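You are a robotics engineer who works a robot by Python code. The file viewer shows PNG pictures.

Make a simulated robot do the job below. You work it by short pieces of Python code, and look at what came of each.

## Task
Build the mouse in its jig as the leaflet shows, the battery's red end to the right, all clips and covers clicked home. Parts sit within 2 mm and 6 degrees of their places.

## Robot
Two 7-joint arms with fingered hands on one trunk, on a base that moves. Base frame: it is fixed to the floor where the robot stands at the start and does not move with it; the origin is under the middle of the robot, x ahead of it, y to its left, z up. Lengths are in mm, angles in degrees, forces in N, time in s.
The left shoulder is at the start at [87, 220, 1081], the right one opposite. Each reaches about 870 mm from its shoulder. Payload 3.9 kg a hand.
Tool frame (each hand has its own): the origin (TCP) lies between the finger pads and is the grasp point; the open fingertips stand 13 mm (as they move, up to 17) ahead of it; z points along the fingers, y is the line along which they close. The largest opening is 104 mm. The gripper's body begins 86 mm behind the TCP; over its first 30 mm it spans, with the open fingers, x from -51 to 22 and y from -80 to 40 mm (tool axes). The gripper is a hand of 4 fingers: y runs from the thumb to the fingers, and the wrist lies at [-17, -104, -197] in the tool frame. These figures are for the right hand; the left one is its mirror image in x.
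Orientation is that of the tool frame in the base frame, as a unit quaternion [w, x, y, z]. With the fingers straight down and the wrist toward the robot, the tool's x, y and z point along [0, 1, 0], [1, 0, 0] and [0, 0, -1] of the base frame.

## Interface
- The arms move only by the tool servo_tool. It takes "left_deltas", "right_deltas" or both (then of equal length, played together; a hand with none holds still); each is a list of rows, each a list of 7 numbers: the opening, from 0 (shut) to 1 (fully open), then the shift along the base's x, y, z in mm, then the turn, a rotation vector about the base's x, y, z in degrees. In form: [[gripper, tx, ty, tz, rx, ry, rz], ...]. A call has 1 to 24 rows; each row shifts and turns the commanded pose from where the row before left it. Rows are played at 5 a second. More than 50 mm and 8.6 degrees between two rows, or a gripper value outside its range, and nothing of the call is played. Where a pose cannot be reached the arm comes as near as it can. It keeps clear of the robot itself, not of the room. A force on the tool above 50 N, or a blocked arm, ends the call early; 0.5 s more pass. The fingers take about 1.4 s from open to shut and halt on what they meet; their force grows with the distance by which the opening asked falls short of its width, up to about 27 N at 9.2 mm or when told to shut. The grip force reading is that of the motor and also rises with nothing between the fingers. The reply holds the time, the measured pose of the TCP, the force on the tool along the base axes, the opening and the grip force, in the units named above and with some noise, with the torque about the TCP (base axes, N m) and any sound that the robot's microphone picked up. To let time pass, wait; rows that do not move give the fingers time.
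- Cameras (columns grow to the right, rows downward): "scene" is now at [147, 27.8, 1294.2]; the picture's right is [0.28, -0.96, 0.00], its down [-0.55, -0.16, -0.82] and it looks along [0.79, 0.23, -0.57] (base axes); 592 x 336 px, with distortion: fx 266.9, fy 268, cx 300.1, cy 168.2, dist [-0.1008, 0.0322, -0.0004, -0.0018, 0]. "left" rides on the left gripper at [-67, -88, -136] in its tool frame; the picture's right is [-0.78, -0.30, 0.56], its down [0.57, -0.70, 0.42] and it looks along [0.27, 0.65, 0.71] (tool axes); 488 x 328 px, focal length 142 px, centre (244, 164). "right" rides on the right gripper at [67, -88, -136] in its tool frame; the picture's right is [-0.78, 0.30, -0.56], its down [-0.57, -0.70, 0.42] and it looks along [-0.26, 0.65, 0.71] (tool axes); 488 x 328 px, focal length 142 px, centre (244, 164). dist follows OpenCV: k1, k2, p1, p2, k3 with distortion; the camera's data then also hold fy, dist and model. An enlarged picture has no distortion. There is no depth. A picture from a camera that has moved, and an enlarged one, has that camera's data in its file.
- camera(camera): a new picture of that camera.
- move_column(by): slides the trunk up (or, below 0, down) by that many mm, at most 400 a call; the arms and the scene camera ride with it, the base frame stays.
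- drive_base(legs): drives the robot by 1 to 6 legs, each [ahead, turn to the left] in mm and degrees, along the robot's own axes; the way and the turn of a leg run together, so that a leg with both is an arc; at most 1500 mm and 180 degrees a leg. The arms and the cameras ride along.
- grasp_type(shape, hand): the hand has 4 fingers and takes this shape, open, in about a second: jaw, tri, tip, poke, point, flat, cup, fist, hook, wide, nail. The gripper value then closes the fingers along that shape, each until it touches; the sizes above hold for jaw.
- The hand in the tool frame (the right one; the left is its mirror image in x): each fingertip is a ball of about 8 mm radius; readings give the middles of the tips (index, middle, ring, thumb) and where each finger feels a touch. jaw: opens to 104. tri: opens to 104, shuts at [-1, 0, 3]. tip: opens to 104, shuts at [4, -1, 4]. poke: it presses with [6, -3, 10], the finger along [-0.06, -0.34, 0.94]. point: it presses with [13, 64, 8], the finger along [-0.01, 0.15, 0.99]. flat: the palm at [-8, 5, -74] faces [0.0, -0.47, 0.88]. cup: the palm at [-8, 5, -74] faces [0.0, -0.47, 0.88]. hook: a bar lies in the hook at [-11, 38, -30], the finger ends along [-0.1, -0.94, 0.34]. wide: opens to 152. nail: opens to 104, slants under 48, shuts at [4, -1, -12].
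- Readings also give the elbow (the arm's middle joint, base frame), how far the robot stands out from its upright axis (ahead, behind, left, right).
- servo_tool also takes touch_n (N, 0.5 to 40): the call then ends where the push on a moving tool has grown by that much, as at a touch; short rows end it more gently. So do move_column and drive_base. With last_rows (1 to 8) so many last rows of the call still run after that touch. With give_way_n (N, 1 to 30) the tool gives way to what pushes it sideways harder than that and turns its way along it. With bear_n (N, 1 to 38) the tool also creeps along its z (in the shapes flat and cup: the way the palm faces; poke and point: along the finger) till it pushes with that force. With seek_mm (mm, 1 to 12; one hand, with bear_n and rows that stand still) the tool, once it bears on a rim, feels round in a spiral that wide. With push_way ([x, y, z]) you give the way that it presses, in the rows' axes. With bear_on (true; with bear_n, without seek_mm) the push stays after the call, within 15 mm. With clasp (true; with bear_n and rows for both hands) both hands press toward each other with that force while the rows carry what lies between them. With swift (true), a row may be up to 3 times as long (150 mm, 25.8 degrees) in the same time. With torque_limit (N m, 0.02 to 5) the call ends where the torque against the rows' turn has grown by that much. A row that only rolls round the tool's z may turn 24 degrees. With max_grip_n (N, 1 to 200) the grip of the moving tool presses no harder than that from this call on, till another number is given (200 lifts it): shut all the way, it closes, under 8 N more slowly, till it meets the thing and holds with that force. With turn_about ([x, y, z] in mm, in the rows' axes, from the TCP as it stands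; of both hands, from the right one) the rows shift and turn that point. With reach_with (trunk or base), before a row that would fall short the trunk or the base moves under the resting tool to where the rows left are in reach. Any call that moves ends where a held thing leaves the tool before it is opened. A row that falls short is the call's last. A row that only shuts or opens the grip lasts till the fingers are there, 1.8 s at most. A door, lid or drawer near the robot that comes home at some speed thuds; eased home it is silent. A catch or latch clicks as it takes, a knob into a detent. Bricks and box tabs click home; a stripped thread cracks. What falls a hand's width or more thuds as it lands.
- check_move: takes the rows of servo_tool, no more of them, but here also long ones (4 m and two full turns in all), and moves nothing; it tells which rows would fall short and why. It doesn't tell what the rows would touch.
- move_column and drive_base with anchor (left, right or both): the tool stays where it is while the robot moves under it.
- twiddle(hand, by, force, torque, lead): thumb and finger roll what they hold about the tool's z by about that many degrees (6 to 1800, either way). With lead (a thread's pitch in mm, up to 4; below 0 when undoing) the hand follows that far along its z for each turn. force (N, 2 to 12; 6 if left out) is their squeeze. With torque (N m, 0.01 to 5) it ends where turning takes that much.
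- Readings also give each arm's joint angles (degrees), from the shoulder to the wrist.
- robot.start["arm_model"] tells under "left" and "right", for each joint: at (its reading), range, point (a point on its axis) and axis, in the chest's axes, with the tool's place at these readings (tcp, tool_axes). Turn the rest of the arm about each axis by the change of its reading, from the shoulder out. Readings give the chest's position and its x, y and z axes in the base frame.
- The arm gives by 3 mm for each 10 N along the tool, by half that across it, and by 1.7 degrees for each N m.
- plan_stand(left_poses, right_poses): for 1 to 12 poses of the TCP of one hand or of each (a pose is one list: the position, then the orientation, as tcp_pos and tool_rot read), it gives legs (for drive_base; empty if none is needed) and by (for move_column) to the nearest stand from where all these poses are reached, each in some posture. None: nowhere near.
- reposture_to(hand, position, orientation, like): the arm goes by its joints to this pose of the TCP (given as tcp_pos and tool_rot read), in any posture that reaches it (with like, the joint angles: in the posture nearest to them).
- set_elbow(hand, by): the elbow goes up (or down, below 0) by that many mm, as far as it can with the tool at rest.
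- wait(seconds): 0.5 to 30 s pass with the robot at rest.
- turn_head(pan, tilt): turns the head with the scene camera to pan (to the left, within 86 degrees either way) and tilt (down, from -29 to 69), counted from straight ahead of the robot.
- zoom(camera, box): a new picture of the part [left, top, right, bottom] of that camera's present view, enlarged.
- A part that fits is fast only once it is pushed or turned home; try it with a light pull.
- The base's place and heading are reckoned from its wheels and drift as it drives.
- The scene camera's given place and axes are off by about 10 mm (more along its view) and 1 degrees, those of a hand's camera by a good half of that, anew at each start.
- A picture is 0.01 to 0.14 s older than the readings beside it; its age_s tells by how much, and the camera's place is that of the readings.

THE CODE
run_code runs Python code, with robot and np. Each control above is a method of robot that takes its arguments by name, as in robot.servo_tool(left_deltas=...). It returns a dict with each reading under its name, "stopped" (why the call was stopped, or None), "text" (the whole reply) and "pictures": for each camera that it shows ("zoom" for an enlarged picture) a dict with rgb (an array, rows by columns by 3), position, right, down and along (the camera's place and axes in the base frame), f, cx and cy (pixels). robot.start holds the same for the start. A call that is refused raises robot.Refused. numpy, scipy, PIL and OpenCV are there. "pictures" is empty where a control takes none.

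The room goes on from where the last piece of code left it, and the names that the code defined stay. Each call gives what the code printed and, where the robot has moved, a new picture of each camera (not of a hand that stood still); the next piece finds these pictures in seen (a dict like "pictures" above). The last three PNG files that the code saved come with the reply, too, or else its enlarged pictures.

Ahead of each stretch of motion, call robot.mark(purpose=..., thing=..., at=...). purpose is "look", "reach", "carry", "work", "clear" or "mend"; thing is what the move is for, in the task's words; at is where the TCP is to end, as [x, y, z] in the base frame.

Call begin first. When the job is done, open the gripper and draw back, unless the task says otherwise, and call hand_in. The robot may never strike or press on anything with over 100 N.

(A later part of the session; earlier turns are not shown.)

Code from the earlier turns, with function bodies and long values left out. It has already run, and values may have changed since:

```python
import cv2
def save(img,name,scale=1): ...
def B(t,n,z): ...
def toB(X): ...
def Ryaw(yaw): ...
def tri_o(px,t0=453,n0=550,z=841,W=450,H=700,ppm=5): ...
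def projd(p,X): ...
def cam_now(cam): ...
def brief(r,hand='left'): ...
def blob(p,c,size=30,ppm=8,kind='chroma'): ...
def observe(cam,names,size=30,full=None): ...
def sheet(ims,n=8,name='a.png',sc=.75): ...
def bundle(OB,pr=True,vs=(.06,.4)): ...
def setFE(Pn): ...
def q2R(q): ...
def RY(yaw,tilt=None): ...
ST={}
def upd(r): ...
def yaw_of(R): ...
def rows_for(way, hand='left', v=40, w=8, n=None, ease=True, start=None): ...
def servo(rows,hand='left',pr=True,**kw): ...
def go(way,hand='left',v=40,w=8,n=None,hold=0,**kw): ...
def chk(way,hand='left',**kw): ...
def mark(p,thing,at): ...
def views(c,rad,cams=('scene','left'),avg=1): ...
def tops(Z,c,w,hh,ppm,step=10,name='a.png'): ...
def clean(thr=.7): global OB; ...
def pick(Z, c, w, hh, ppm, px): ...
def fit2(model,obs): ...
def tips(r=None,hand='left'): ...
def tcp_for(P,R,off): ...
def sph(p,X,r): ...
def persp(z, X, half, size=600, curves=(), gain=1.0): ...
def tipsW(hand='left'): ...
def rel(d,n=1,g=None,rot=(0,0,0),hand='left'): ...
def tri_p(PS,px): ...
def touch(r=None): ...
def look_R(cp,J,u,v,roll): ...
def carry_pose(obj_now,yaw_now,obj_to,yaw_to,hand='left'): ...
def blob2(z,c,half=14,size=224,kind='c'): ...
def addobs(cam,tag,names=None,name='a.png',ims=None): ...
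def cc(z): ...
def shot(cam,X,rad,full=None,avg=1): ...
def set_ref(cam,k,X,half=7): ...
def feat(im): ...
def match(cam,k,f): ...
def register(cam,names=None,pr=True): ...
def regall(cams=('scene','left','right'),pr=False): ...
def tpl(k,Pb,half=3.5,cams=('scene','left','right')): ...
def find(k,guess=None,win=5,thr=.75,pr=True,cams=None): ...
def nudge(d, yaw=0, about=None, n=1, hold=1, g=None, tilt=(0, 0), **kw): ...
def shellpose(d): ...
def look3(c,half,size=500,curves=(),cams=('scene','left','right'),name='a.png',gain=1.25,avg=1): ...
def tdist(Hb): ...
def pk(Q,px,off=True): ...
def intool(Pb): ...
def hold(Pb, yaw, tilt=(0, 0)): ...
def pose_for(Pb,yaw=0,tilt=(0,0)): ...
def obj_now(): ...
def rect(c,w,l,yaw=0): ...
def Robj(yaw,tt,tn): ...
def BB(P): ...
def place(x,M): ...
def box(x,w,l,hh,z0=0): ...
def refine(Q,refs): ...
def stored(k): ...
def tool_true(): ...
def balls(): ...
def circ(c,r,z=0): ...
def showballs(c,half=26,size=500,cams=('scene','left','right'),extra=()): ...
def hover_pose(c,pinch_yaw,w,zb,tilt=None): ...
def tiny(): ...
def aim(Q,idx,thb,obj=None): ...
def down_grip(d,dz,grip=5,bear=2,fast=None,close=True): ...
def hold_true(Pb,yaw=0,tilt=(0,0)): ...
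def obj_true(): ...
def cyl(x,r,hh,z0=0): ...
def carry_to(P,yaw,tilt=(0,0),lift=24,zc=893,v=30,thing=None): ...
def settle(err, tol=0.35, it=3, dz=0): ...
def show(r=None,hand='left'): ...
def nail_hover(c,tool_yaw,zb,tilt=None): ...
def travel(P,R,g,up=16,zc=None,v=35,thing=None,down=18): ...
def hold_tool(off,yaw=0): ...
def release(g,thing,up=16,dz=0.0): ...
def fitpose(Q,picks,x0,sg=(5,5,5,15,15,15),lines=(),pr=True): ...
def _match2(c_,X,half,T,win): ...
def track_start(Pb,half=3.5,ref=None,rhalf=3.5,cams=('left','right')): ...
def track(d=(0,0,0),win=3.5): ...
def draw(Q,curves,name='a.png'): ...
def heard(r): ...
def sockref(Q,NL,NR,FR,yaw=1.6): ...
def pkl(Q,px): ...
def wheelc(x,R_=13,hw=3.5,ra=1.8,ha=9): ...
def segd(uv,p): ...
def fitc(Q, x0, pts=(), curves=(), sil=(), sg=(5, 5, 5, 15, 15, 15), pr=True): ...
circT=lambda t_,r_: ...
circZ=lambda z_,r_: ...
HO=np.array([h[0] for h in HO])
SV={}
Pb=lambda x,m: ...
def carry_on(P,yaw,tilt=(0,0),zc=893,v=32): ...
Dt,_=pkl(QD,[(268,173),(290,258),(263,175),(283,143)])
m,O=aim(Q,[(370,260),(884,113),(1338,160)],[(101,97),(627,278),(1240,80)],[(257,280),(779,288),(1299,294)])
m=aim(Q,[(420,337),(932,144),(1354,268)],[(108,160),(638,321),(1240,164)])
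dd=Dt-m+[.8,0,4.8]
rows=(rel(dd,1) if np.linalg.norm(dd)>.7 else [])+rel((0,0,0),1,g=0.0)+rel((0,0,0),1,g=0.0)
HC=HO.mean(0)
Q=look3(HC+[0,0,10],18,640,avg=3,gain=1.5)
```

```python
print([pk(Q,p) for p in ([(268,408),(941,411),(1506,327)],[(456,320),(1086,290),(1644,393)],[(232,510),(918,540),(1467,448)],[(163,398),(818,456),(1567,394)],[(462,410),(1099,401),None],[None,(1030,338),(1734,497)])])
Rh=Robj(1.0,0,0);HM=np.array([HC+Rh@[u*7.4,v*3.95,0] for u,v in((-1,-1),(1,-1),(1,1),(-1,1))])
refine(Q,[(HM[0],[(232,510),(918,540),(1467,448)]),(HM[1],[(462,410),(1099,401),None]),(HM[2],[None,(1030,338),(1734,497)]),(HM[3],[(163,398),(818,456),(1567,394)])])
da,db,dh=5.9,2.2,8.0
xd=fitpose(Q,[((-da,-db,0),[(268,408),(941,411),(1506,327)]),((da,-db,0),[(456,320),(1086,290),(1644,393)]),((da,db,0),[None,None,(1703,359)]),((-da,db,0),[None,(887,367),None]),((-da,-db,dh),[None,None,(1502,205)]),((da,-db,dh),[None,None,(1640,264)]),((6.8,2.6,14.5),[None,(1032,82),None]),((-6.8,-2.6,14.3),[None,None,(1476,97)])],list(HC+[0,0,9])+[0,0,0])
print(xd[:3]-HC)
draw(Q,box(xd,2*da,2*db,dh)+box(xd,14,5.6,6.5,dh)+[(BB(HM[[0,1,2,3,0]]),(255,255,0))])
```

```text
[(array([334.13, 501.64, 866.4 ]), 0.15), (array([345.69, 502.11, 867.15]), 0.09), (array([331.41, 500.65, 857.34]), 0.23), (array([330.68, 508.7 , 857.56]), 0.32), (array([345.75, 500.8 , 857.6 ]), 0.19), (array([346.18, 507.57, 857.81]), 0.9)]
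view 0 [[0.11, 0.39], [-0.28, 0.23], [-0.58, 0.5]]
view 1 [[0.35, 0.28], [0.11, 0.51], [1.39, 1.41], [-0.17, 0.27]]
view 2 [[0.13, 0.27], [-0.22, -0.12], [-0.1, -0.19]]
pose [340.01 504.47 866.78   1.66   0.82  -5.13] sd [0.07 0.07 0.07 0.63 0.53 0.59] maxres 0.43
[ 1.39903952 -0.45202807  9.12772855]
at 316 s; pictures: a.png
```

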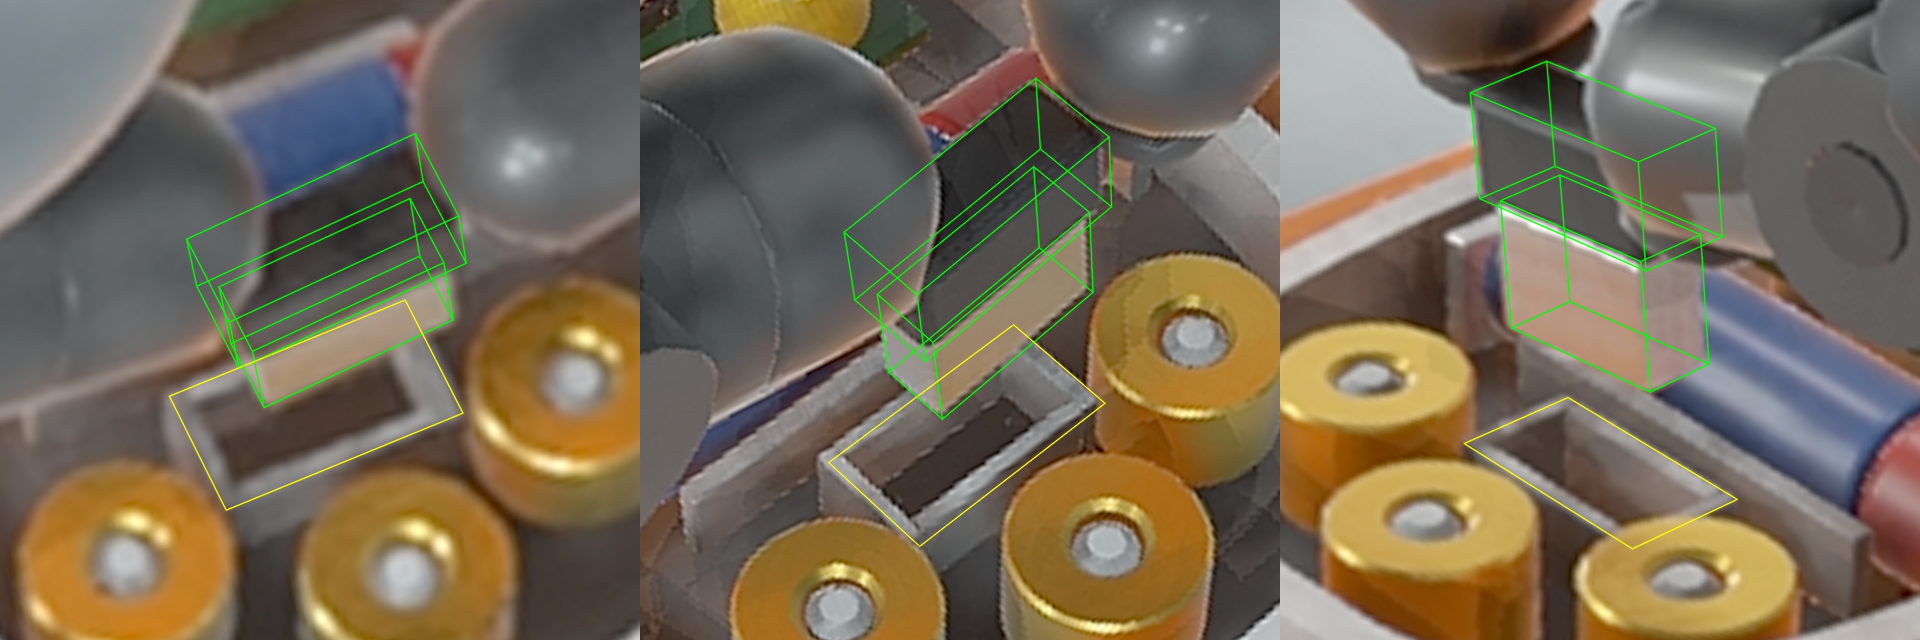

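```python
Q=look3(HC+[0,0,10],18,640,avg=3,gain=1.5,name=None)
refine(Q,[(HM[0],[(232,510),(918,540),(1467,448)]),(HM[1],[(462,410),(1099,401),None]),(HM[2],[None,None,(1734,497)]),(HM[3],[(163,398),(818,456),(1567,394)])])
xd=fitpose(Q,[((-da,-db,0),[(268,408),(941,411),(1506,327)]),((da,-db,0),[(456,320),(1086,290),(1644,393)]),((da,db,0),[None,None,(1703,359)]),((-da,db,0),[None,(887,367),None]),((-da,-db,dh),[None,None,(1502,205)]),((da,-db,dh),[None,None,(1640,264)]),((6.8,2.6,14.5),[None,(1032,82),None]),((-6.8,-2.6,14.3),[None,None,(1476,97)])],list(HC+[0,0,9])+[0,0,0])
e=xd[:3]-HC;print(e)
mark('carry','dongle',ST['left'][0]+B(-e[0],-e[1],-e[2]-5.6))
r=nudge((-e[0],-e[1],2.2-e[2]),yaw=1.0-xd[3],tilt=(-xd[4]*.7,-xd[5]*.9),about=obj_now(),n=3)
regall()
Q=look3(HC+[0,0,6],15,640,avg=3,gain=1.5)
```

```text
view 0 [[0.11, 0.39], [-0.28, 0.23], [-0.58, 0.5]]
view 1 [[0.35, 0.28], [0.11, 0.51], [-0.17, 0.27]]
view 2 [[0.13, 0.27], [-0.22, -0.12], [-0.1, -0.19]]
pose [340.07 504.28 866.81   1.82   0.67  -4.75] sd [0.06 0.06 0.07 0.58 0.49 0.53] maxres 0.36
[ 1.45875002 -0.64999741  9.15770079]
t317.0 tcp [342.  509.3 867.7] yaw -78.8 tilt [-4.  -0.3] F [-0.4  0.  -0.7] w 8.2 g 5.1 cz 1268.2  
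   asked [-0.95  0.66 -7.18] read [-1.03  0.33 -6.6 ]
at 317 s; pictures: scene, left, a.png
```

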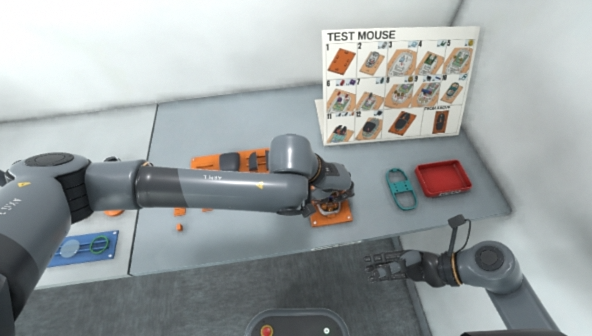

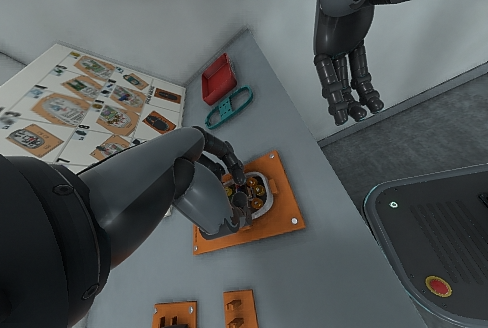

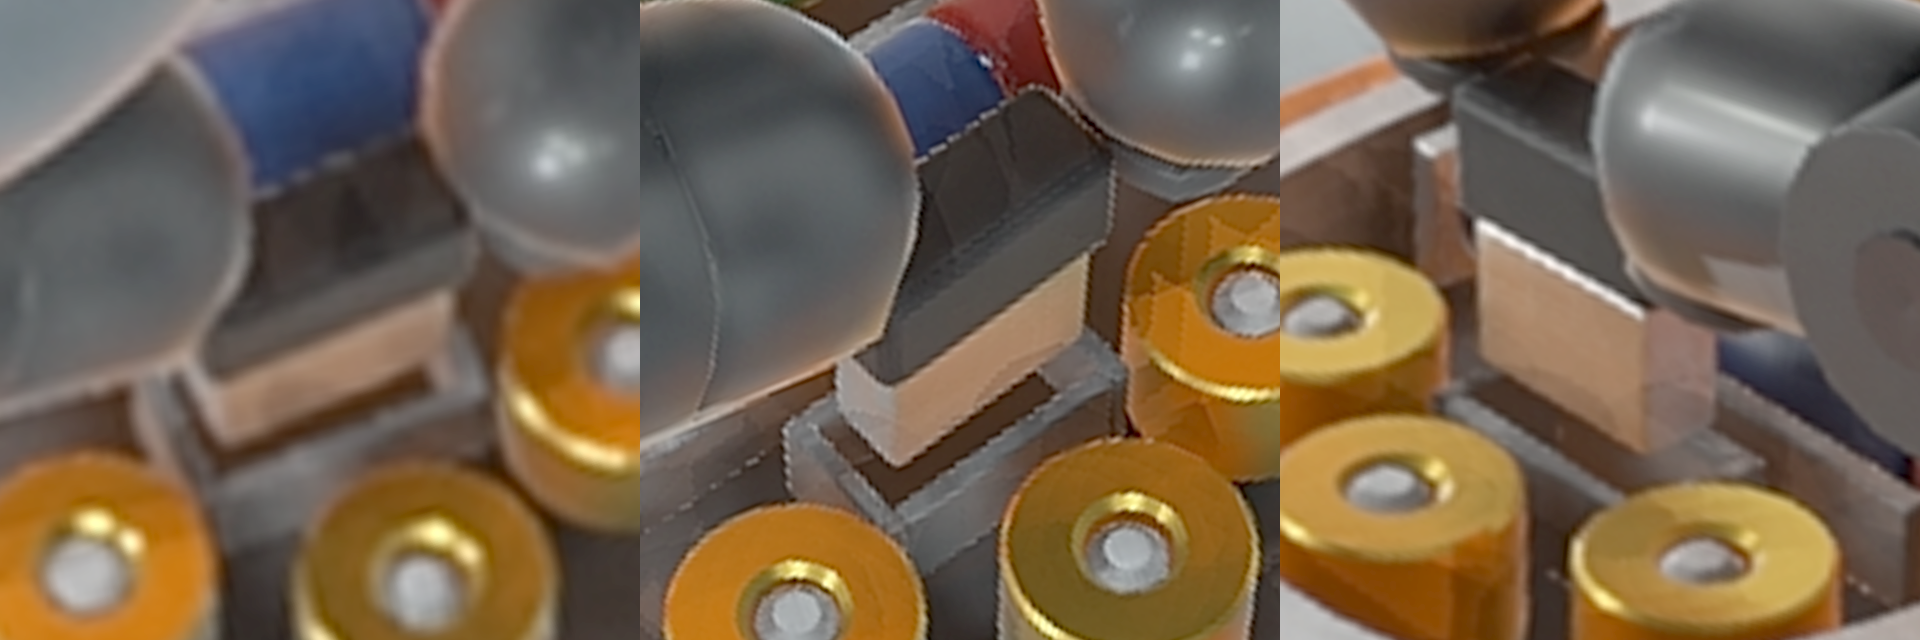

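```python
refine(Q,[(HM[0],[(208,505),(903,530),(1437,402)]),(HM[1],[(487,390),(1125,368),None]),(HM[2],[None,None,(1765,463)]),(HM[3],[(130,378),(785,430),None])])
xd=fitpose(Q,[((-da,-db,0),[(222,450),(899,466),(1480,362)]),((da,-db,0),[(452,345),(1085,333),(1645,452)]),((da,db,0),[None,None,(1715,418)]),((-da,db,0),[None,(839,413),None]),((-da,-db,dh),[None,None,(1478,217)]),((da,-db,dh),[None,None,(1645,308)]),((6.8,2.6,14.5),[None,(1036,87),None]),((-6.8,-2.6,14.3),[None,None,(1455,90)])],list(HC+[0,0,3])+[0,0,0])
e=xd[:3]-HC;print(e)
draw(Q,box(xd,2*da,2*db,dh)[:1]+[(BB(HM[[0,1,2,3,0]]),(255,255,0))])
```

```text
view 0 [[-0.17, 0.09], [-0.48, 0.19], [-0.61, 0.58]]
view 1 [[0.5, 0.08], [-0.22, 0.32], [-0.17, 0.5]]
view 2 [[0.02, 0.32], [-0.08, 0.01]]
pose [338.69 504.76 860.03   1.94   0.26  -1.36] sd [0.06 0.06 0.07 0.55 0.47 0.52] maxres 0.37
[ 0.07644891 -0.16196659  2.38019136]
at 317 s; pictures: a.png
```

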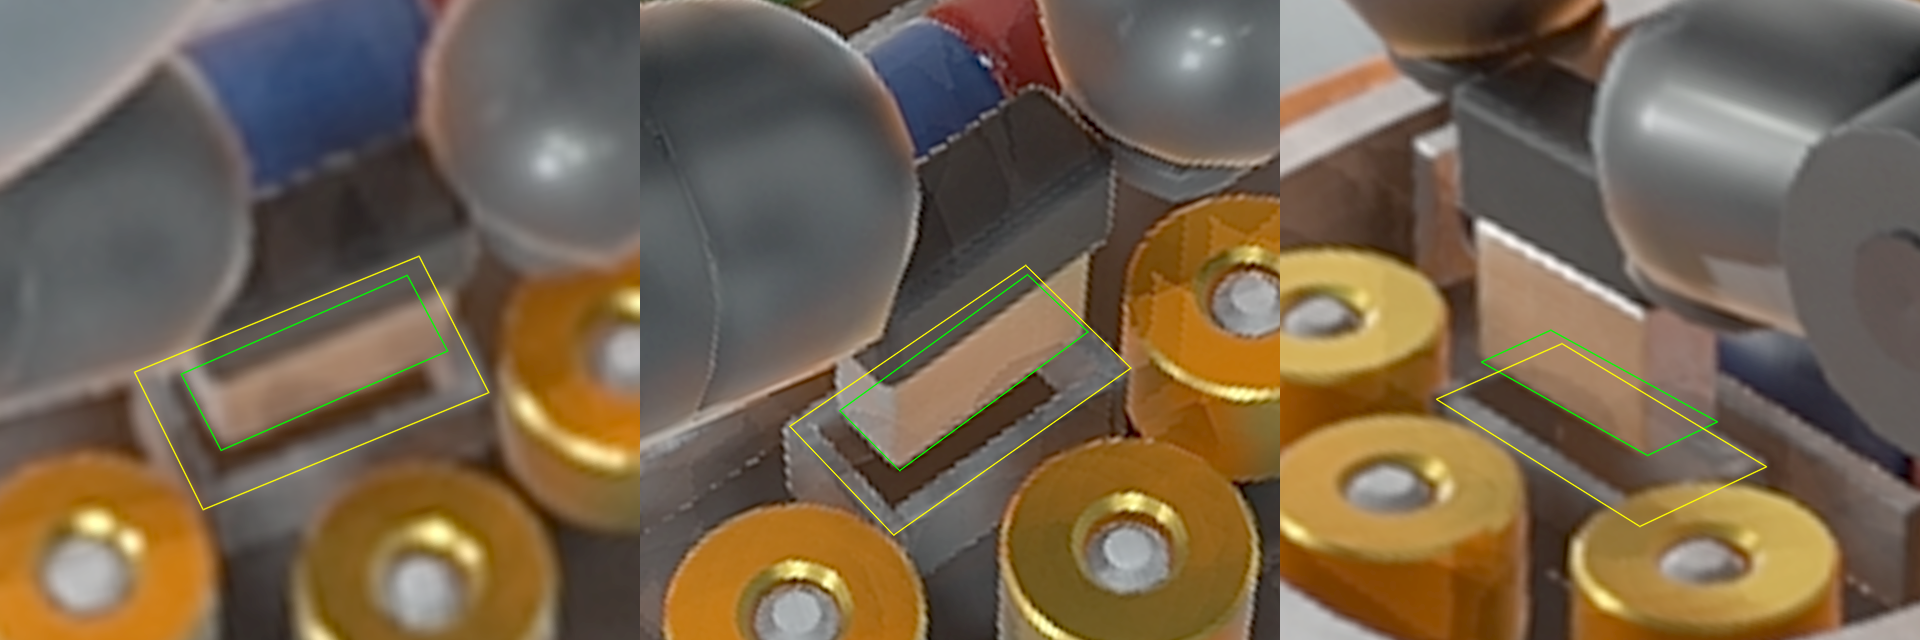

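```python
track_start(Pb(xd,(0,-2,8)),half=4,cams=('scene','left','right'))
r=servo(rel((0,.1,-10),12),touch_n=2);touch();heard(r)
dz=ST['left'][0][2]-867.7
d=track((0,0,dz),win=3.5);print(d,None if d is None else e+d)
Q=look3(HC+[0,0,4],15,640,avg=2,gain=1.5)
```

```text
t318.7 tcp [343.5 510.8 865.4] yaw -78.8 tilt [-4.  -0.3] F [0.5 0.1 1. ] w 8.0 g 5.0 cz 1268.2 STOP stopped in row 6 (left hand): the force on the tool changed by as much as w 
['left_touch: [[-4.8, 4.3, -4.4], -, -, [-1.4, -10.3, -4.4]]']
HEARD: []
   track [0.98, 0.95, 0.94] e 0.24 [ 1.12173067  1.22356691 -2.19017567] [1.19817958 1.06160032 0.1900157 ]
at 319 s; pictures: scene, a.png
```

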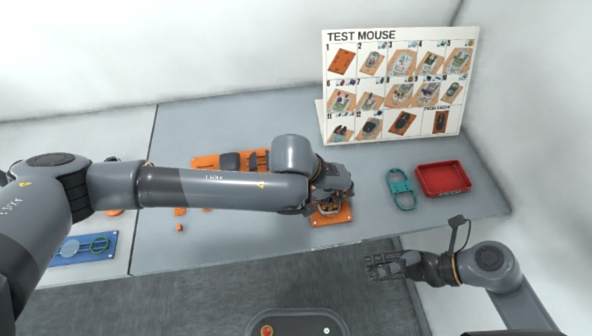

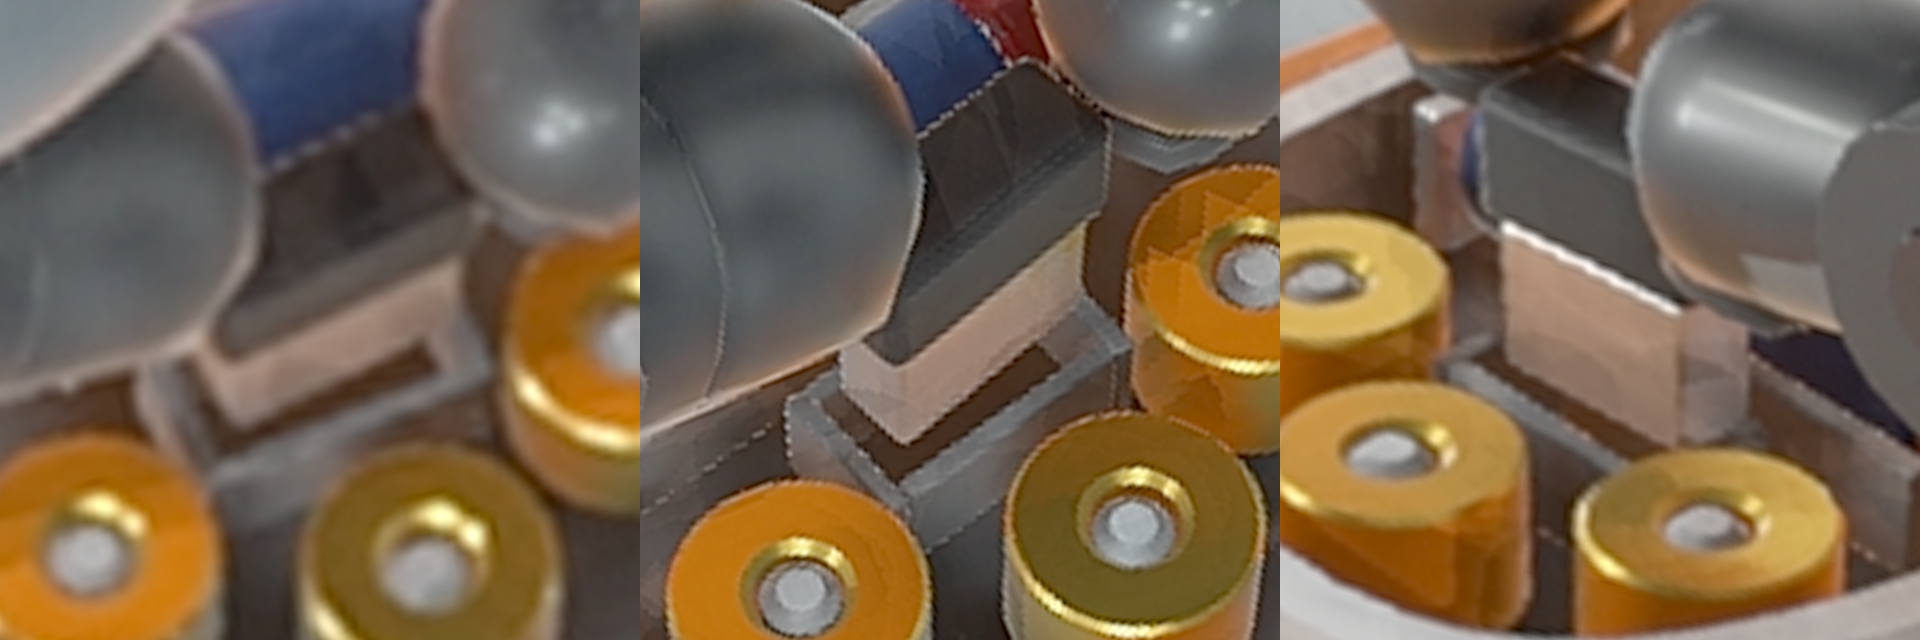

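```python
r=servo(rel((-1.1,-1.0,0),1)+rel((0,0,0),1));touch()
d=track((-1,-1,0),win=3);print(d,None if d is None else e+d)
Q=look3(HC+[0,0,4],15,520,avg=2,gain=1.5)
```

```text
t319.1 tcp [340.7 511.3 865. ] yaw -78.8 tilt [-3.9 -0.2] F [0.1 0.6 2.4] w 8.0 g 4.9 cz 1268.2  
['left_touch: [[-3.8, 3.8, -4.8], -, -, [-0.8, -9.8, -4.6]]']
   track [0.97, 0.91, 0.93] e 0.11 [ 0.68547114  0.4733703  -2.00414655] [0.76192005 0.31140371 0.37604481]
at 319 s; pictures: scene, a.png
```

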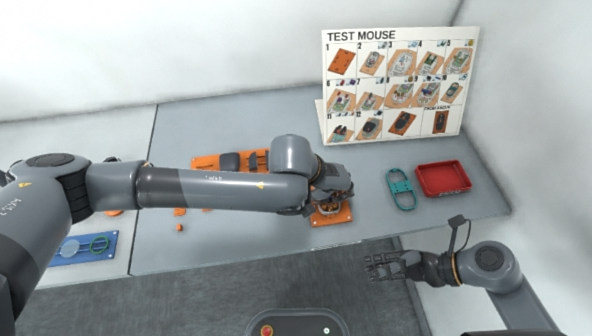

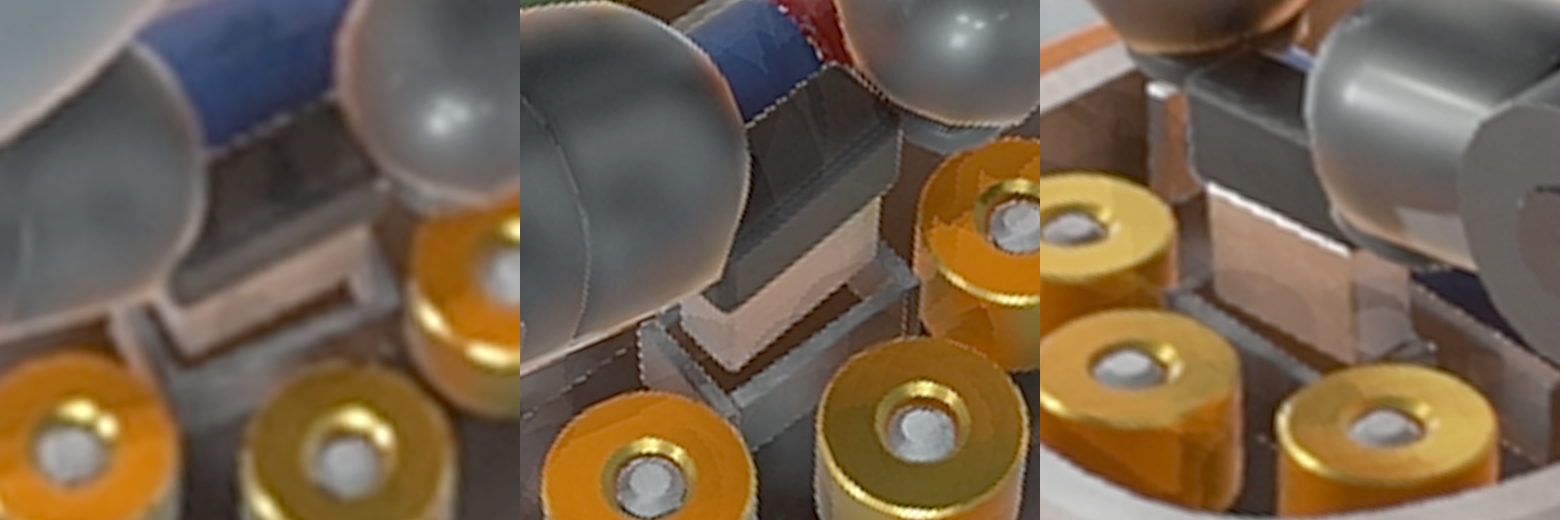

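```python
r=servo(rel((-.9,-.4,0),1)+rel((0,0,0),1));touch()
d=track((-.8,-.3,-.3),win=3);print(d,None if d is None else e+d)
Q=look3(HC+[0,0,4],15,520,avg=2,gain=1.5)
```

```text
t319.8 tcp [339.9 509.6 864.9] yaw -78.7 tilt [-4.1 -0.3] F [0.3 0.2 0.1] w 7.9 g 4.7 cz 1268.2  
['left_touch: [[-4.7, 3.5, -5.0], -, -, [-0.6, -9.8, -4.4]]']
   track [0.94, 0.89, 0.88] e 0.57 [-0.118712   -0.71552763 -2.29922505] [-0.04226309 -0.87749422  0.08096631]
at 320 s; pictures: scene, a.png
```

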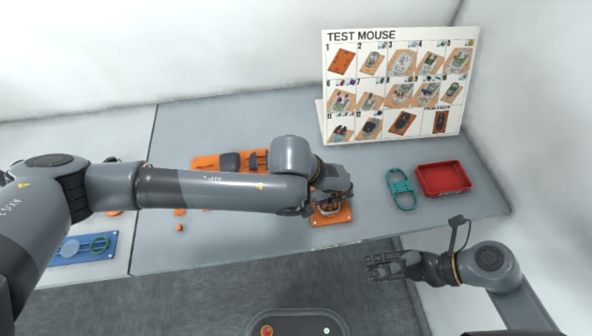

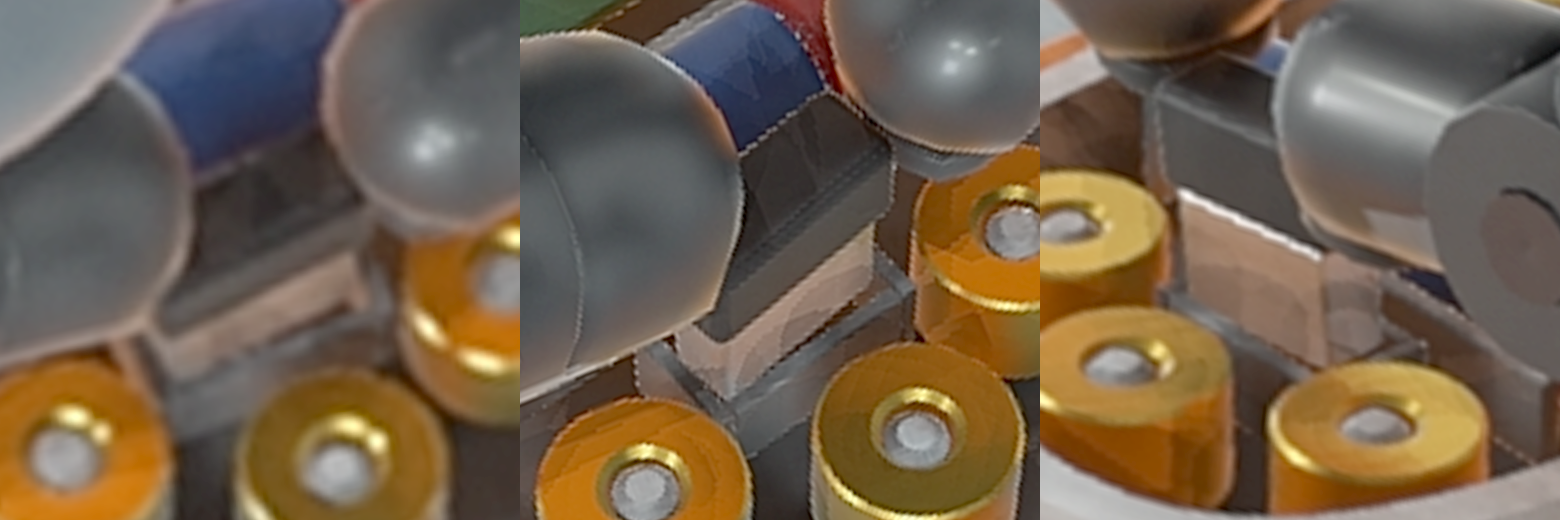

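```python
z0=ST['left'][0][2]
r=servo(rel((0,.2,-8),10),touch_n=3);touch();heard(r)
d=track((0,0,ST['left'][0][2]-z0),win=3);print(d,None if d is None else e+d)
Q=look3(HC+[0,0,4],15,520,avg=2,gain=1.5)
```

```text
t322.3 tcp [340.  508.9 860.1] yaw -79.0 tilt [-4.  -0.4] F [-0.1  0.6  0.1] w 7.9 g 4.5 cz 1268.2 STOP stopped in row 10 (left hand): the force on the tool changed by as much as  
['left_touch: [[-3.9, 3.5, -5.1], -, -, [-2.6, -10.0, -4.9]]']
HEARD: []
   track [0.86, 0.69, 0.84] e 0.43 [-0.54200218 -1.08632094 -6.84910015] [-0.46555327 -1.24828753 -4.46890879]
at 322 s; pictures: scene, left, a.png
```

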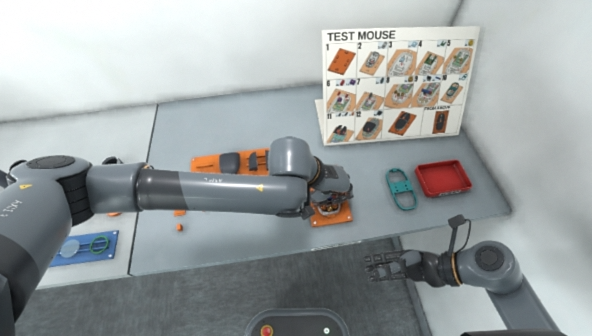

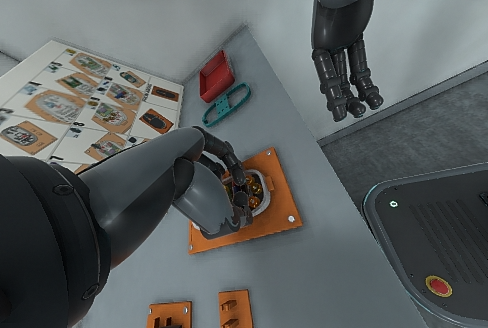

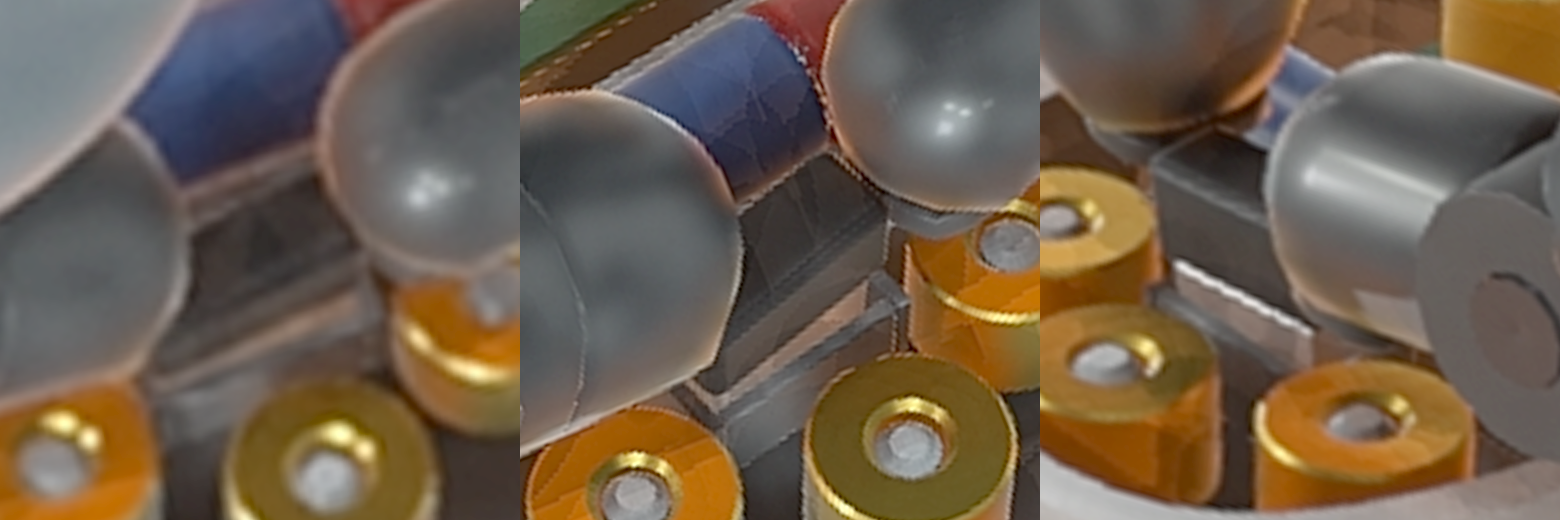

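```python
mark('work','dongle',ST['left'][0]+[0,0,-1])
z0=ST['left'][0][2]
r=servo(rel((0,.2,-4.2),7),touch_n=6);touch();heard(r);print(toB(np.array(r['left_moment'])))
d=track((0,0,ST['left'][0][2]-z0),win=3);print(d,None if d is None else e+d)
Q=look3(HC+[0,0,4],15,520,avg=2,gain=1.5)
```

```text
t324.1 tcp [342.  509.  857.9] yaw -79.0 tilt [-4.  -0.3] F [0.7 0.8 5.9] w 9.0 g 5.4 cz 1268.2  
['left_touch: [[-3.7, 4.2, -6.8], -, -, [-2.1, -10.6, -6.4]]']
HEARD: []
[-0.0204473 -0.0090503  0.03     ]
   track [0.85, 0.73, 0.83] e 0.25 [-0.80914424 -0.86827303 -7.42536109] [-0.73269533 -1.03023962 -5.04516973]
at 324 s; pictures: scene, a.png
```

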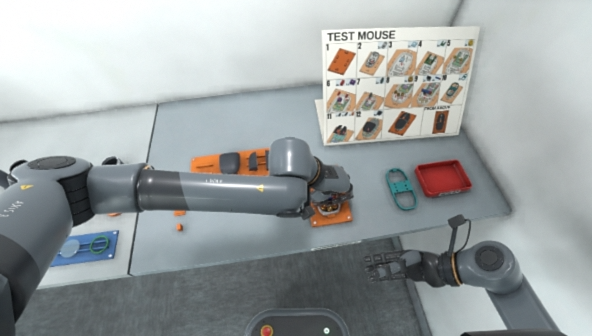

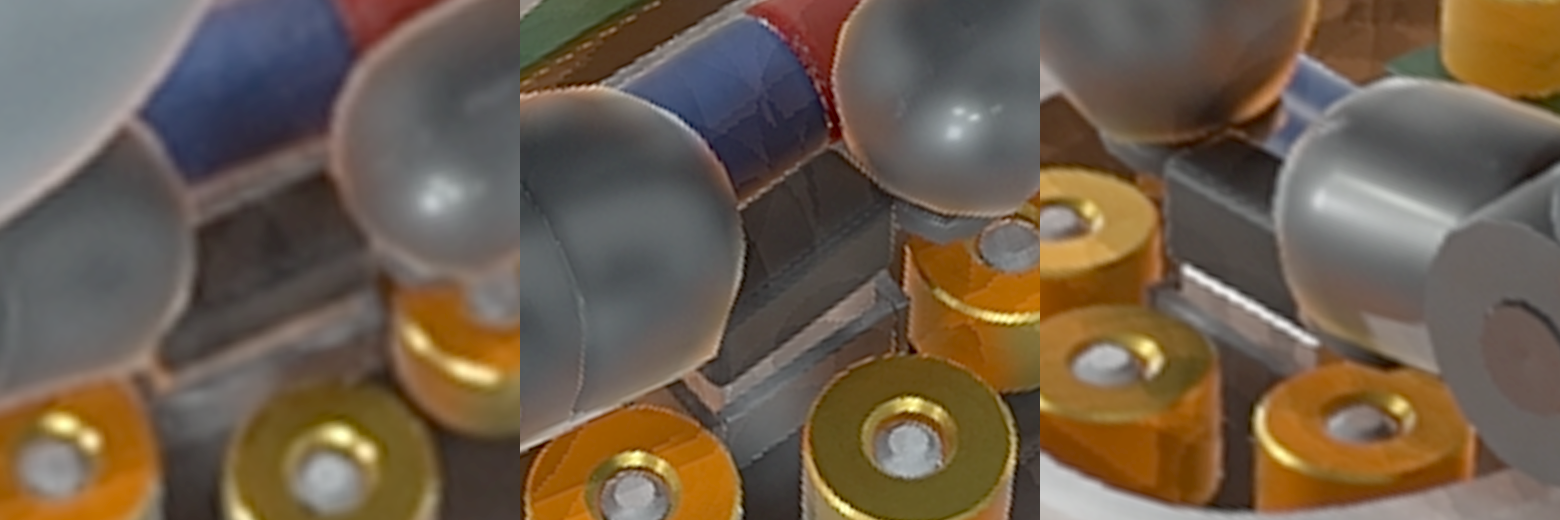

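```python
r=release(.17,'dongle',dz=2.0)
Fc=np.array([540,525,845.])
QF=[persp(z,B(*Fc),72,760,gain=1.3) for z in list(stored('frame').values())+[SV['frame','scene','back'],SV['frame','right','back']]]
print([toB(q['position']).round() for q in QF])
sheet([q['rgb'] for q in QF],3,'a.png',sc=.85)
z=robot.zoom(camera='scene',box=[430,68,478,108]);im=z['pictures']['zoom']['rgb'];save(cv2.resize(im,None,fx=2,fy=2,interpolation=cv2.INTER_CUBIC),'b.png')
```

```text
t325.6 tcp [341.2 510.  857.4] yaw -78.8 tilt [-4.  -0.4] F [0.1 0.3 0.5] w 17.5 g 0.0 cz 1268.2  
[array([ 224.,  241., 1368.]), array([ 357.,  520., 1346.]), array([ 224.,  240., 1454.]), array([ 516.,  357., 1001.])]
at 326 s; pictures: scene, left, a.png, b.png
```

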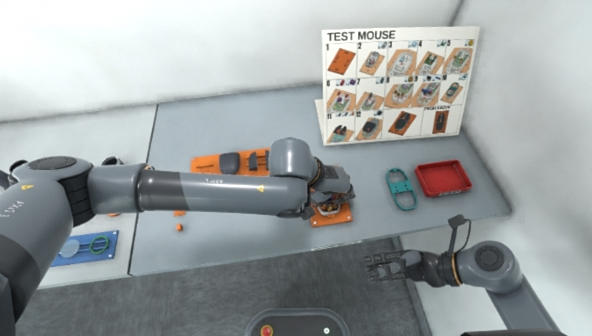

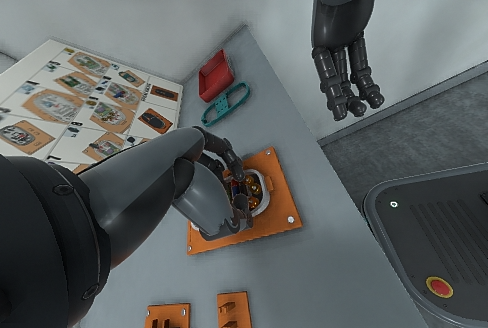

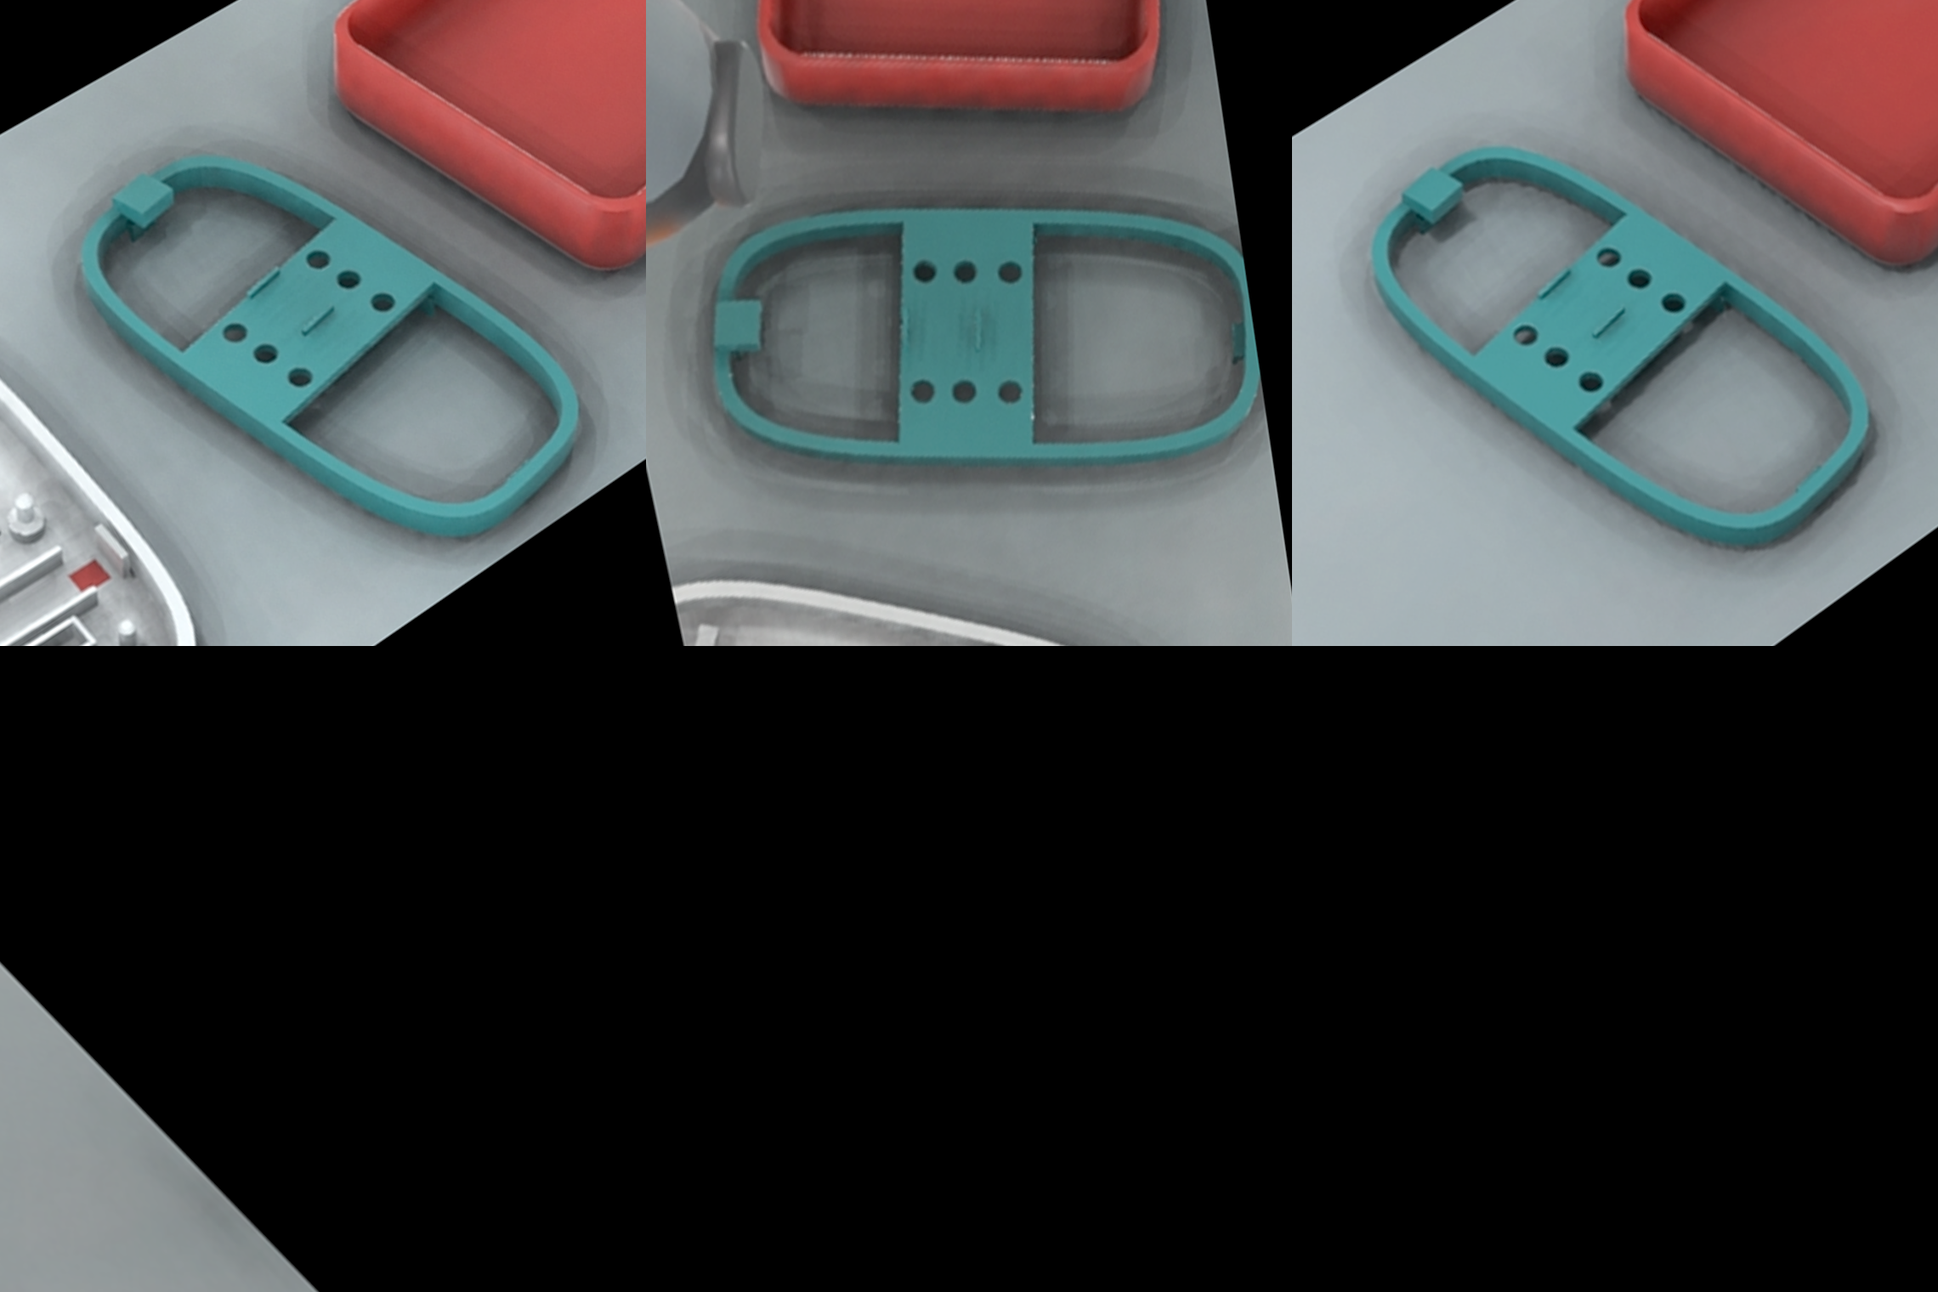

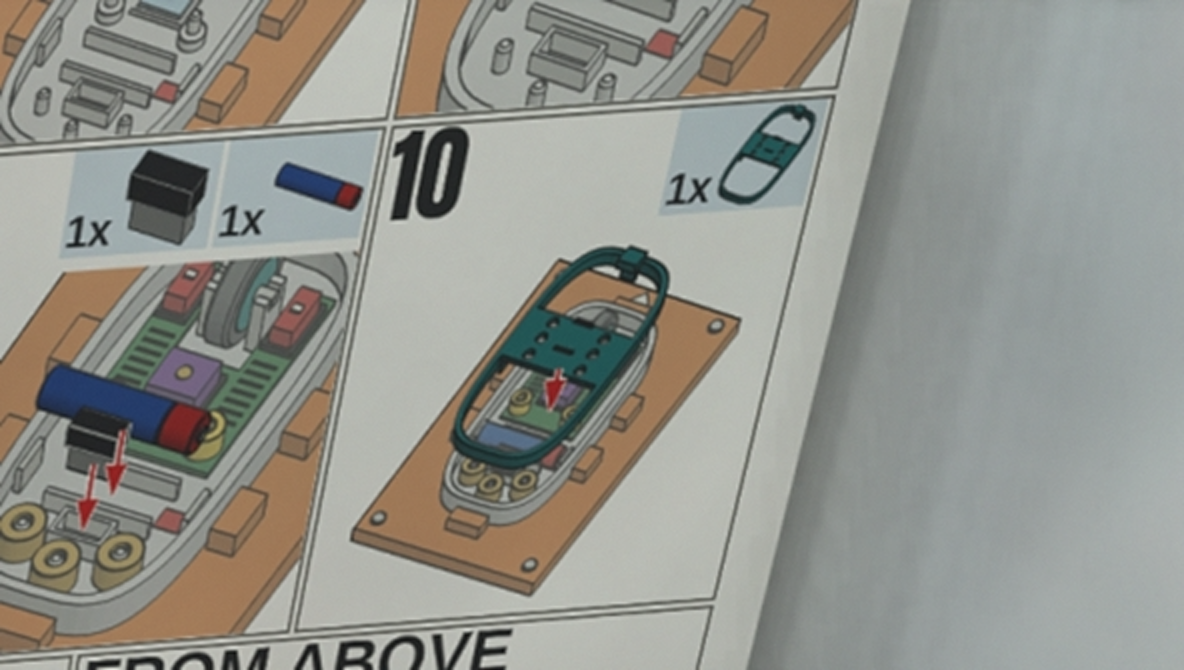

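```python
regall()
Fc=np.array([540,525,848.])
QF=[persp(z,B(*Fc),66,900,gain=1.3) for z in [stored('frame')['scene'],stored('frame')['right'],shot('scene',B(*Fc),70,avg=3),shot('left',B(*Fc),70,avg=3)]]
sheet([q['rgb'] for q in QF],2,'a.png',sc=1)
print(toB(QF[3]['position']))
```

```text
[275.48529086 426.63251377 999.50157653]
at 326 s; pictures: a.png
```

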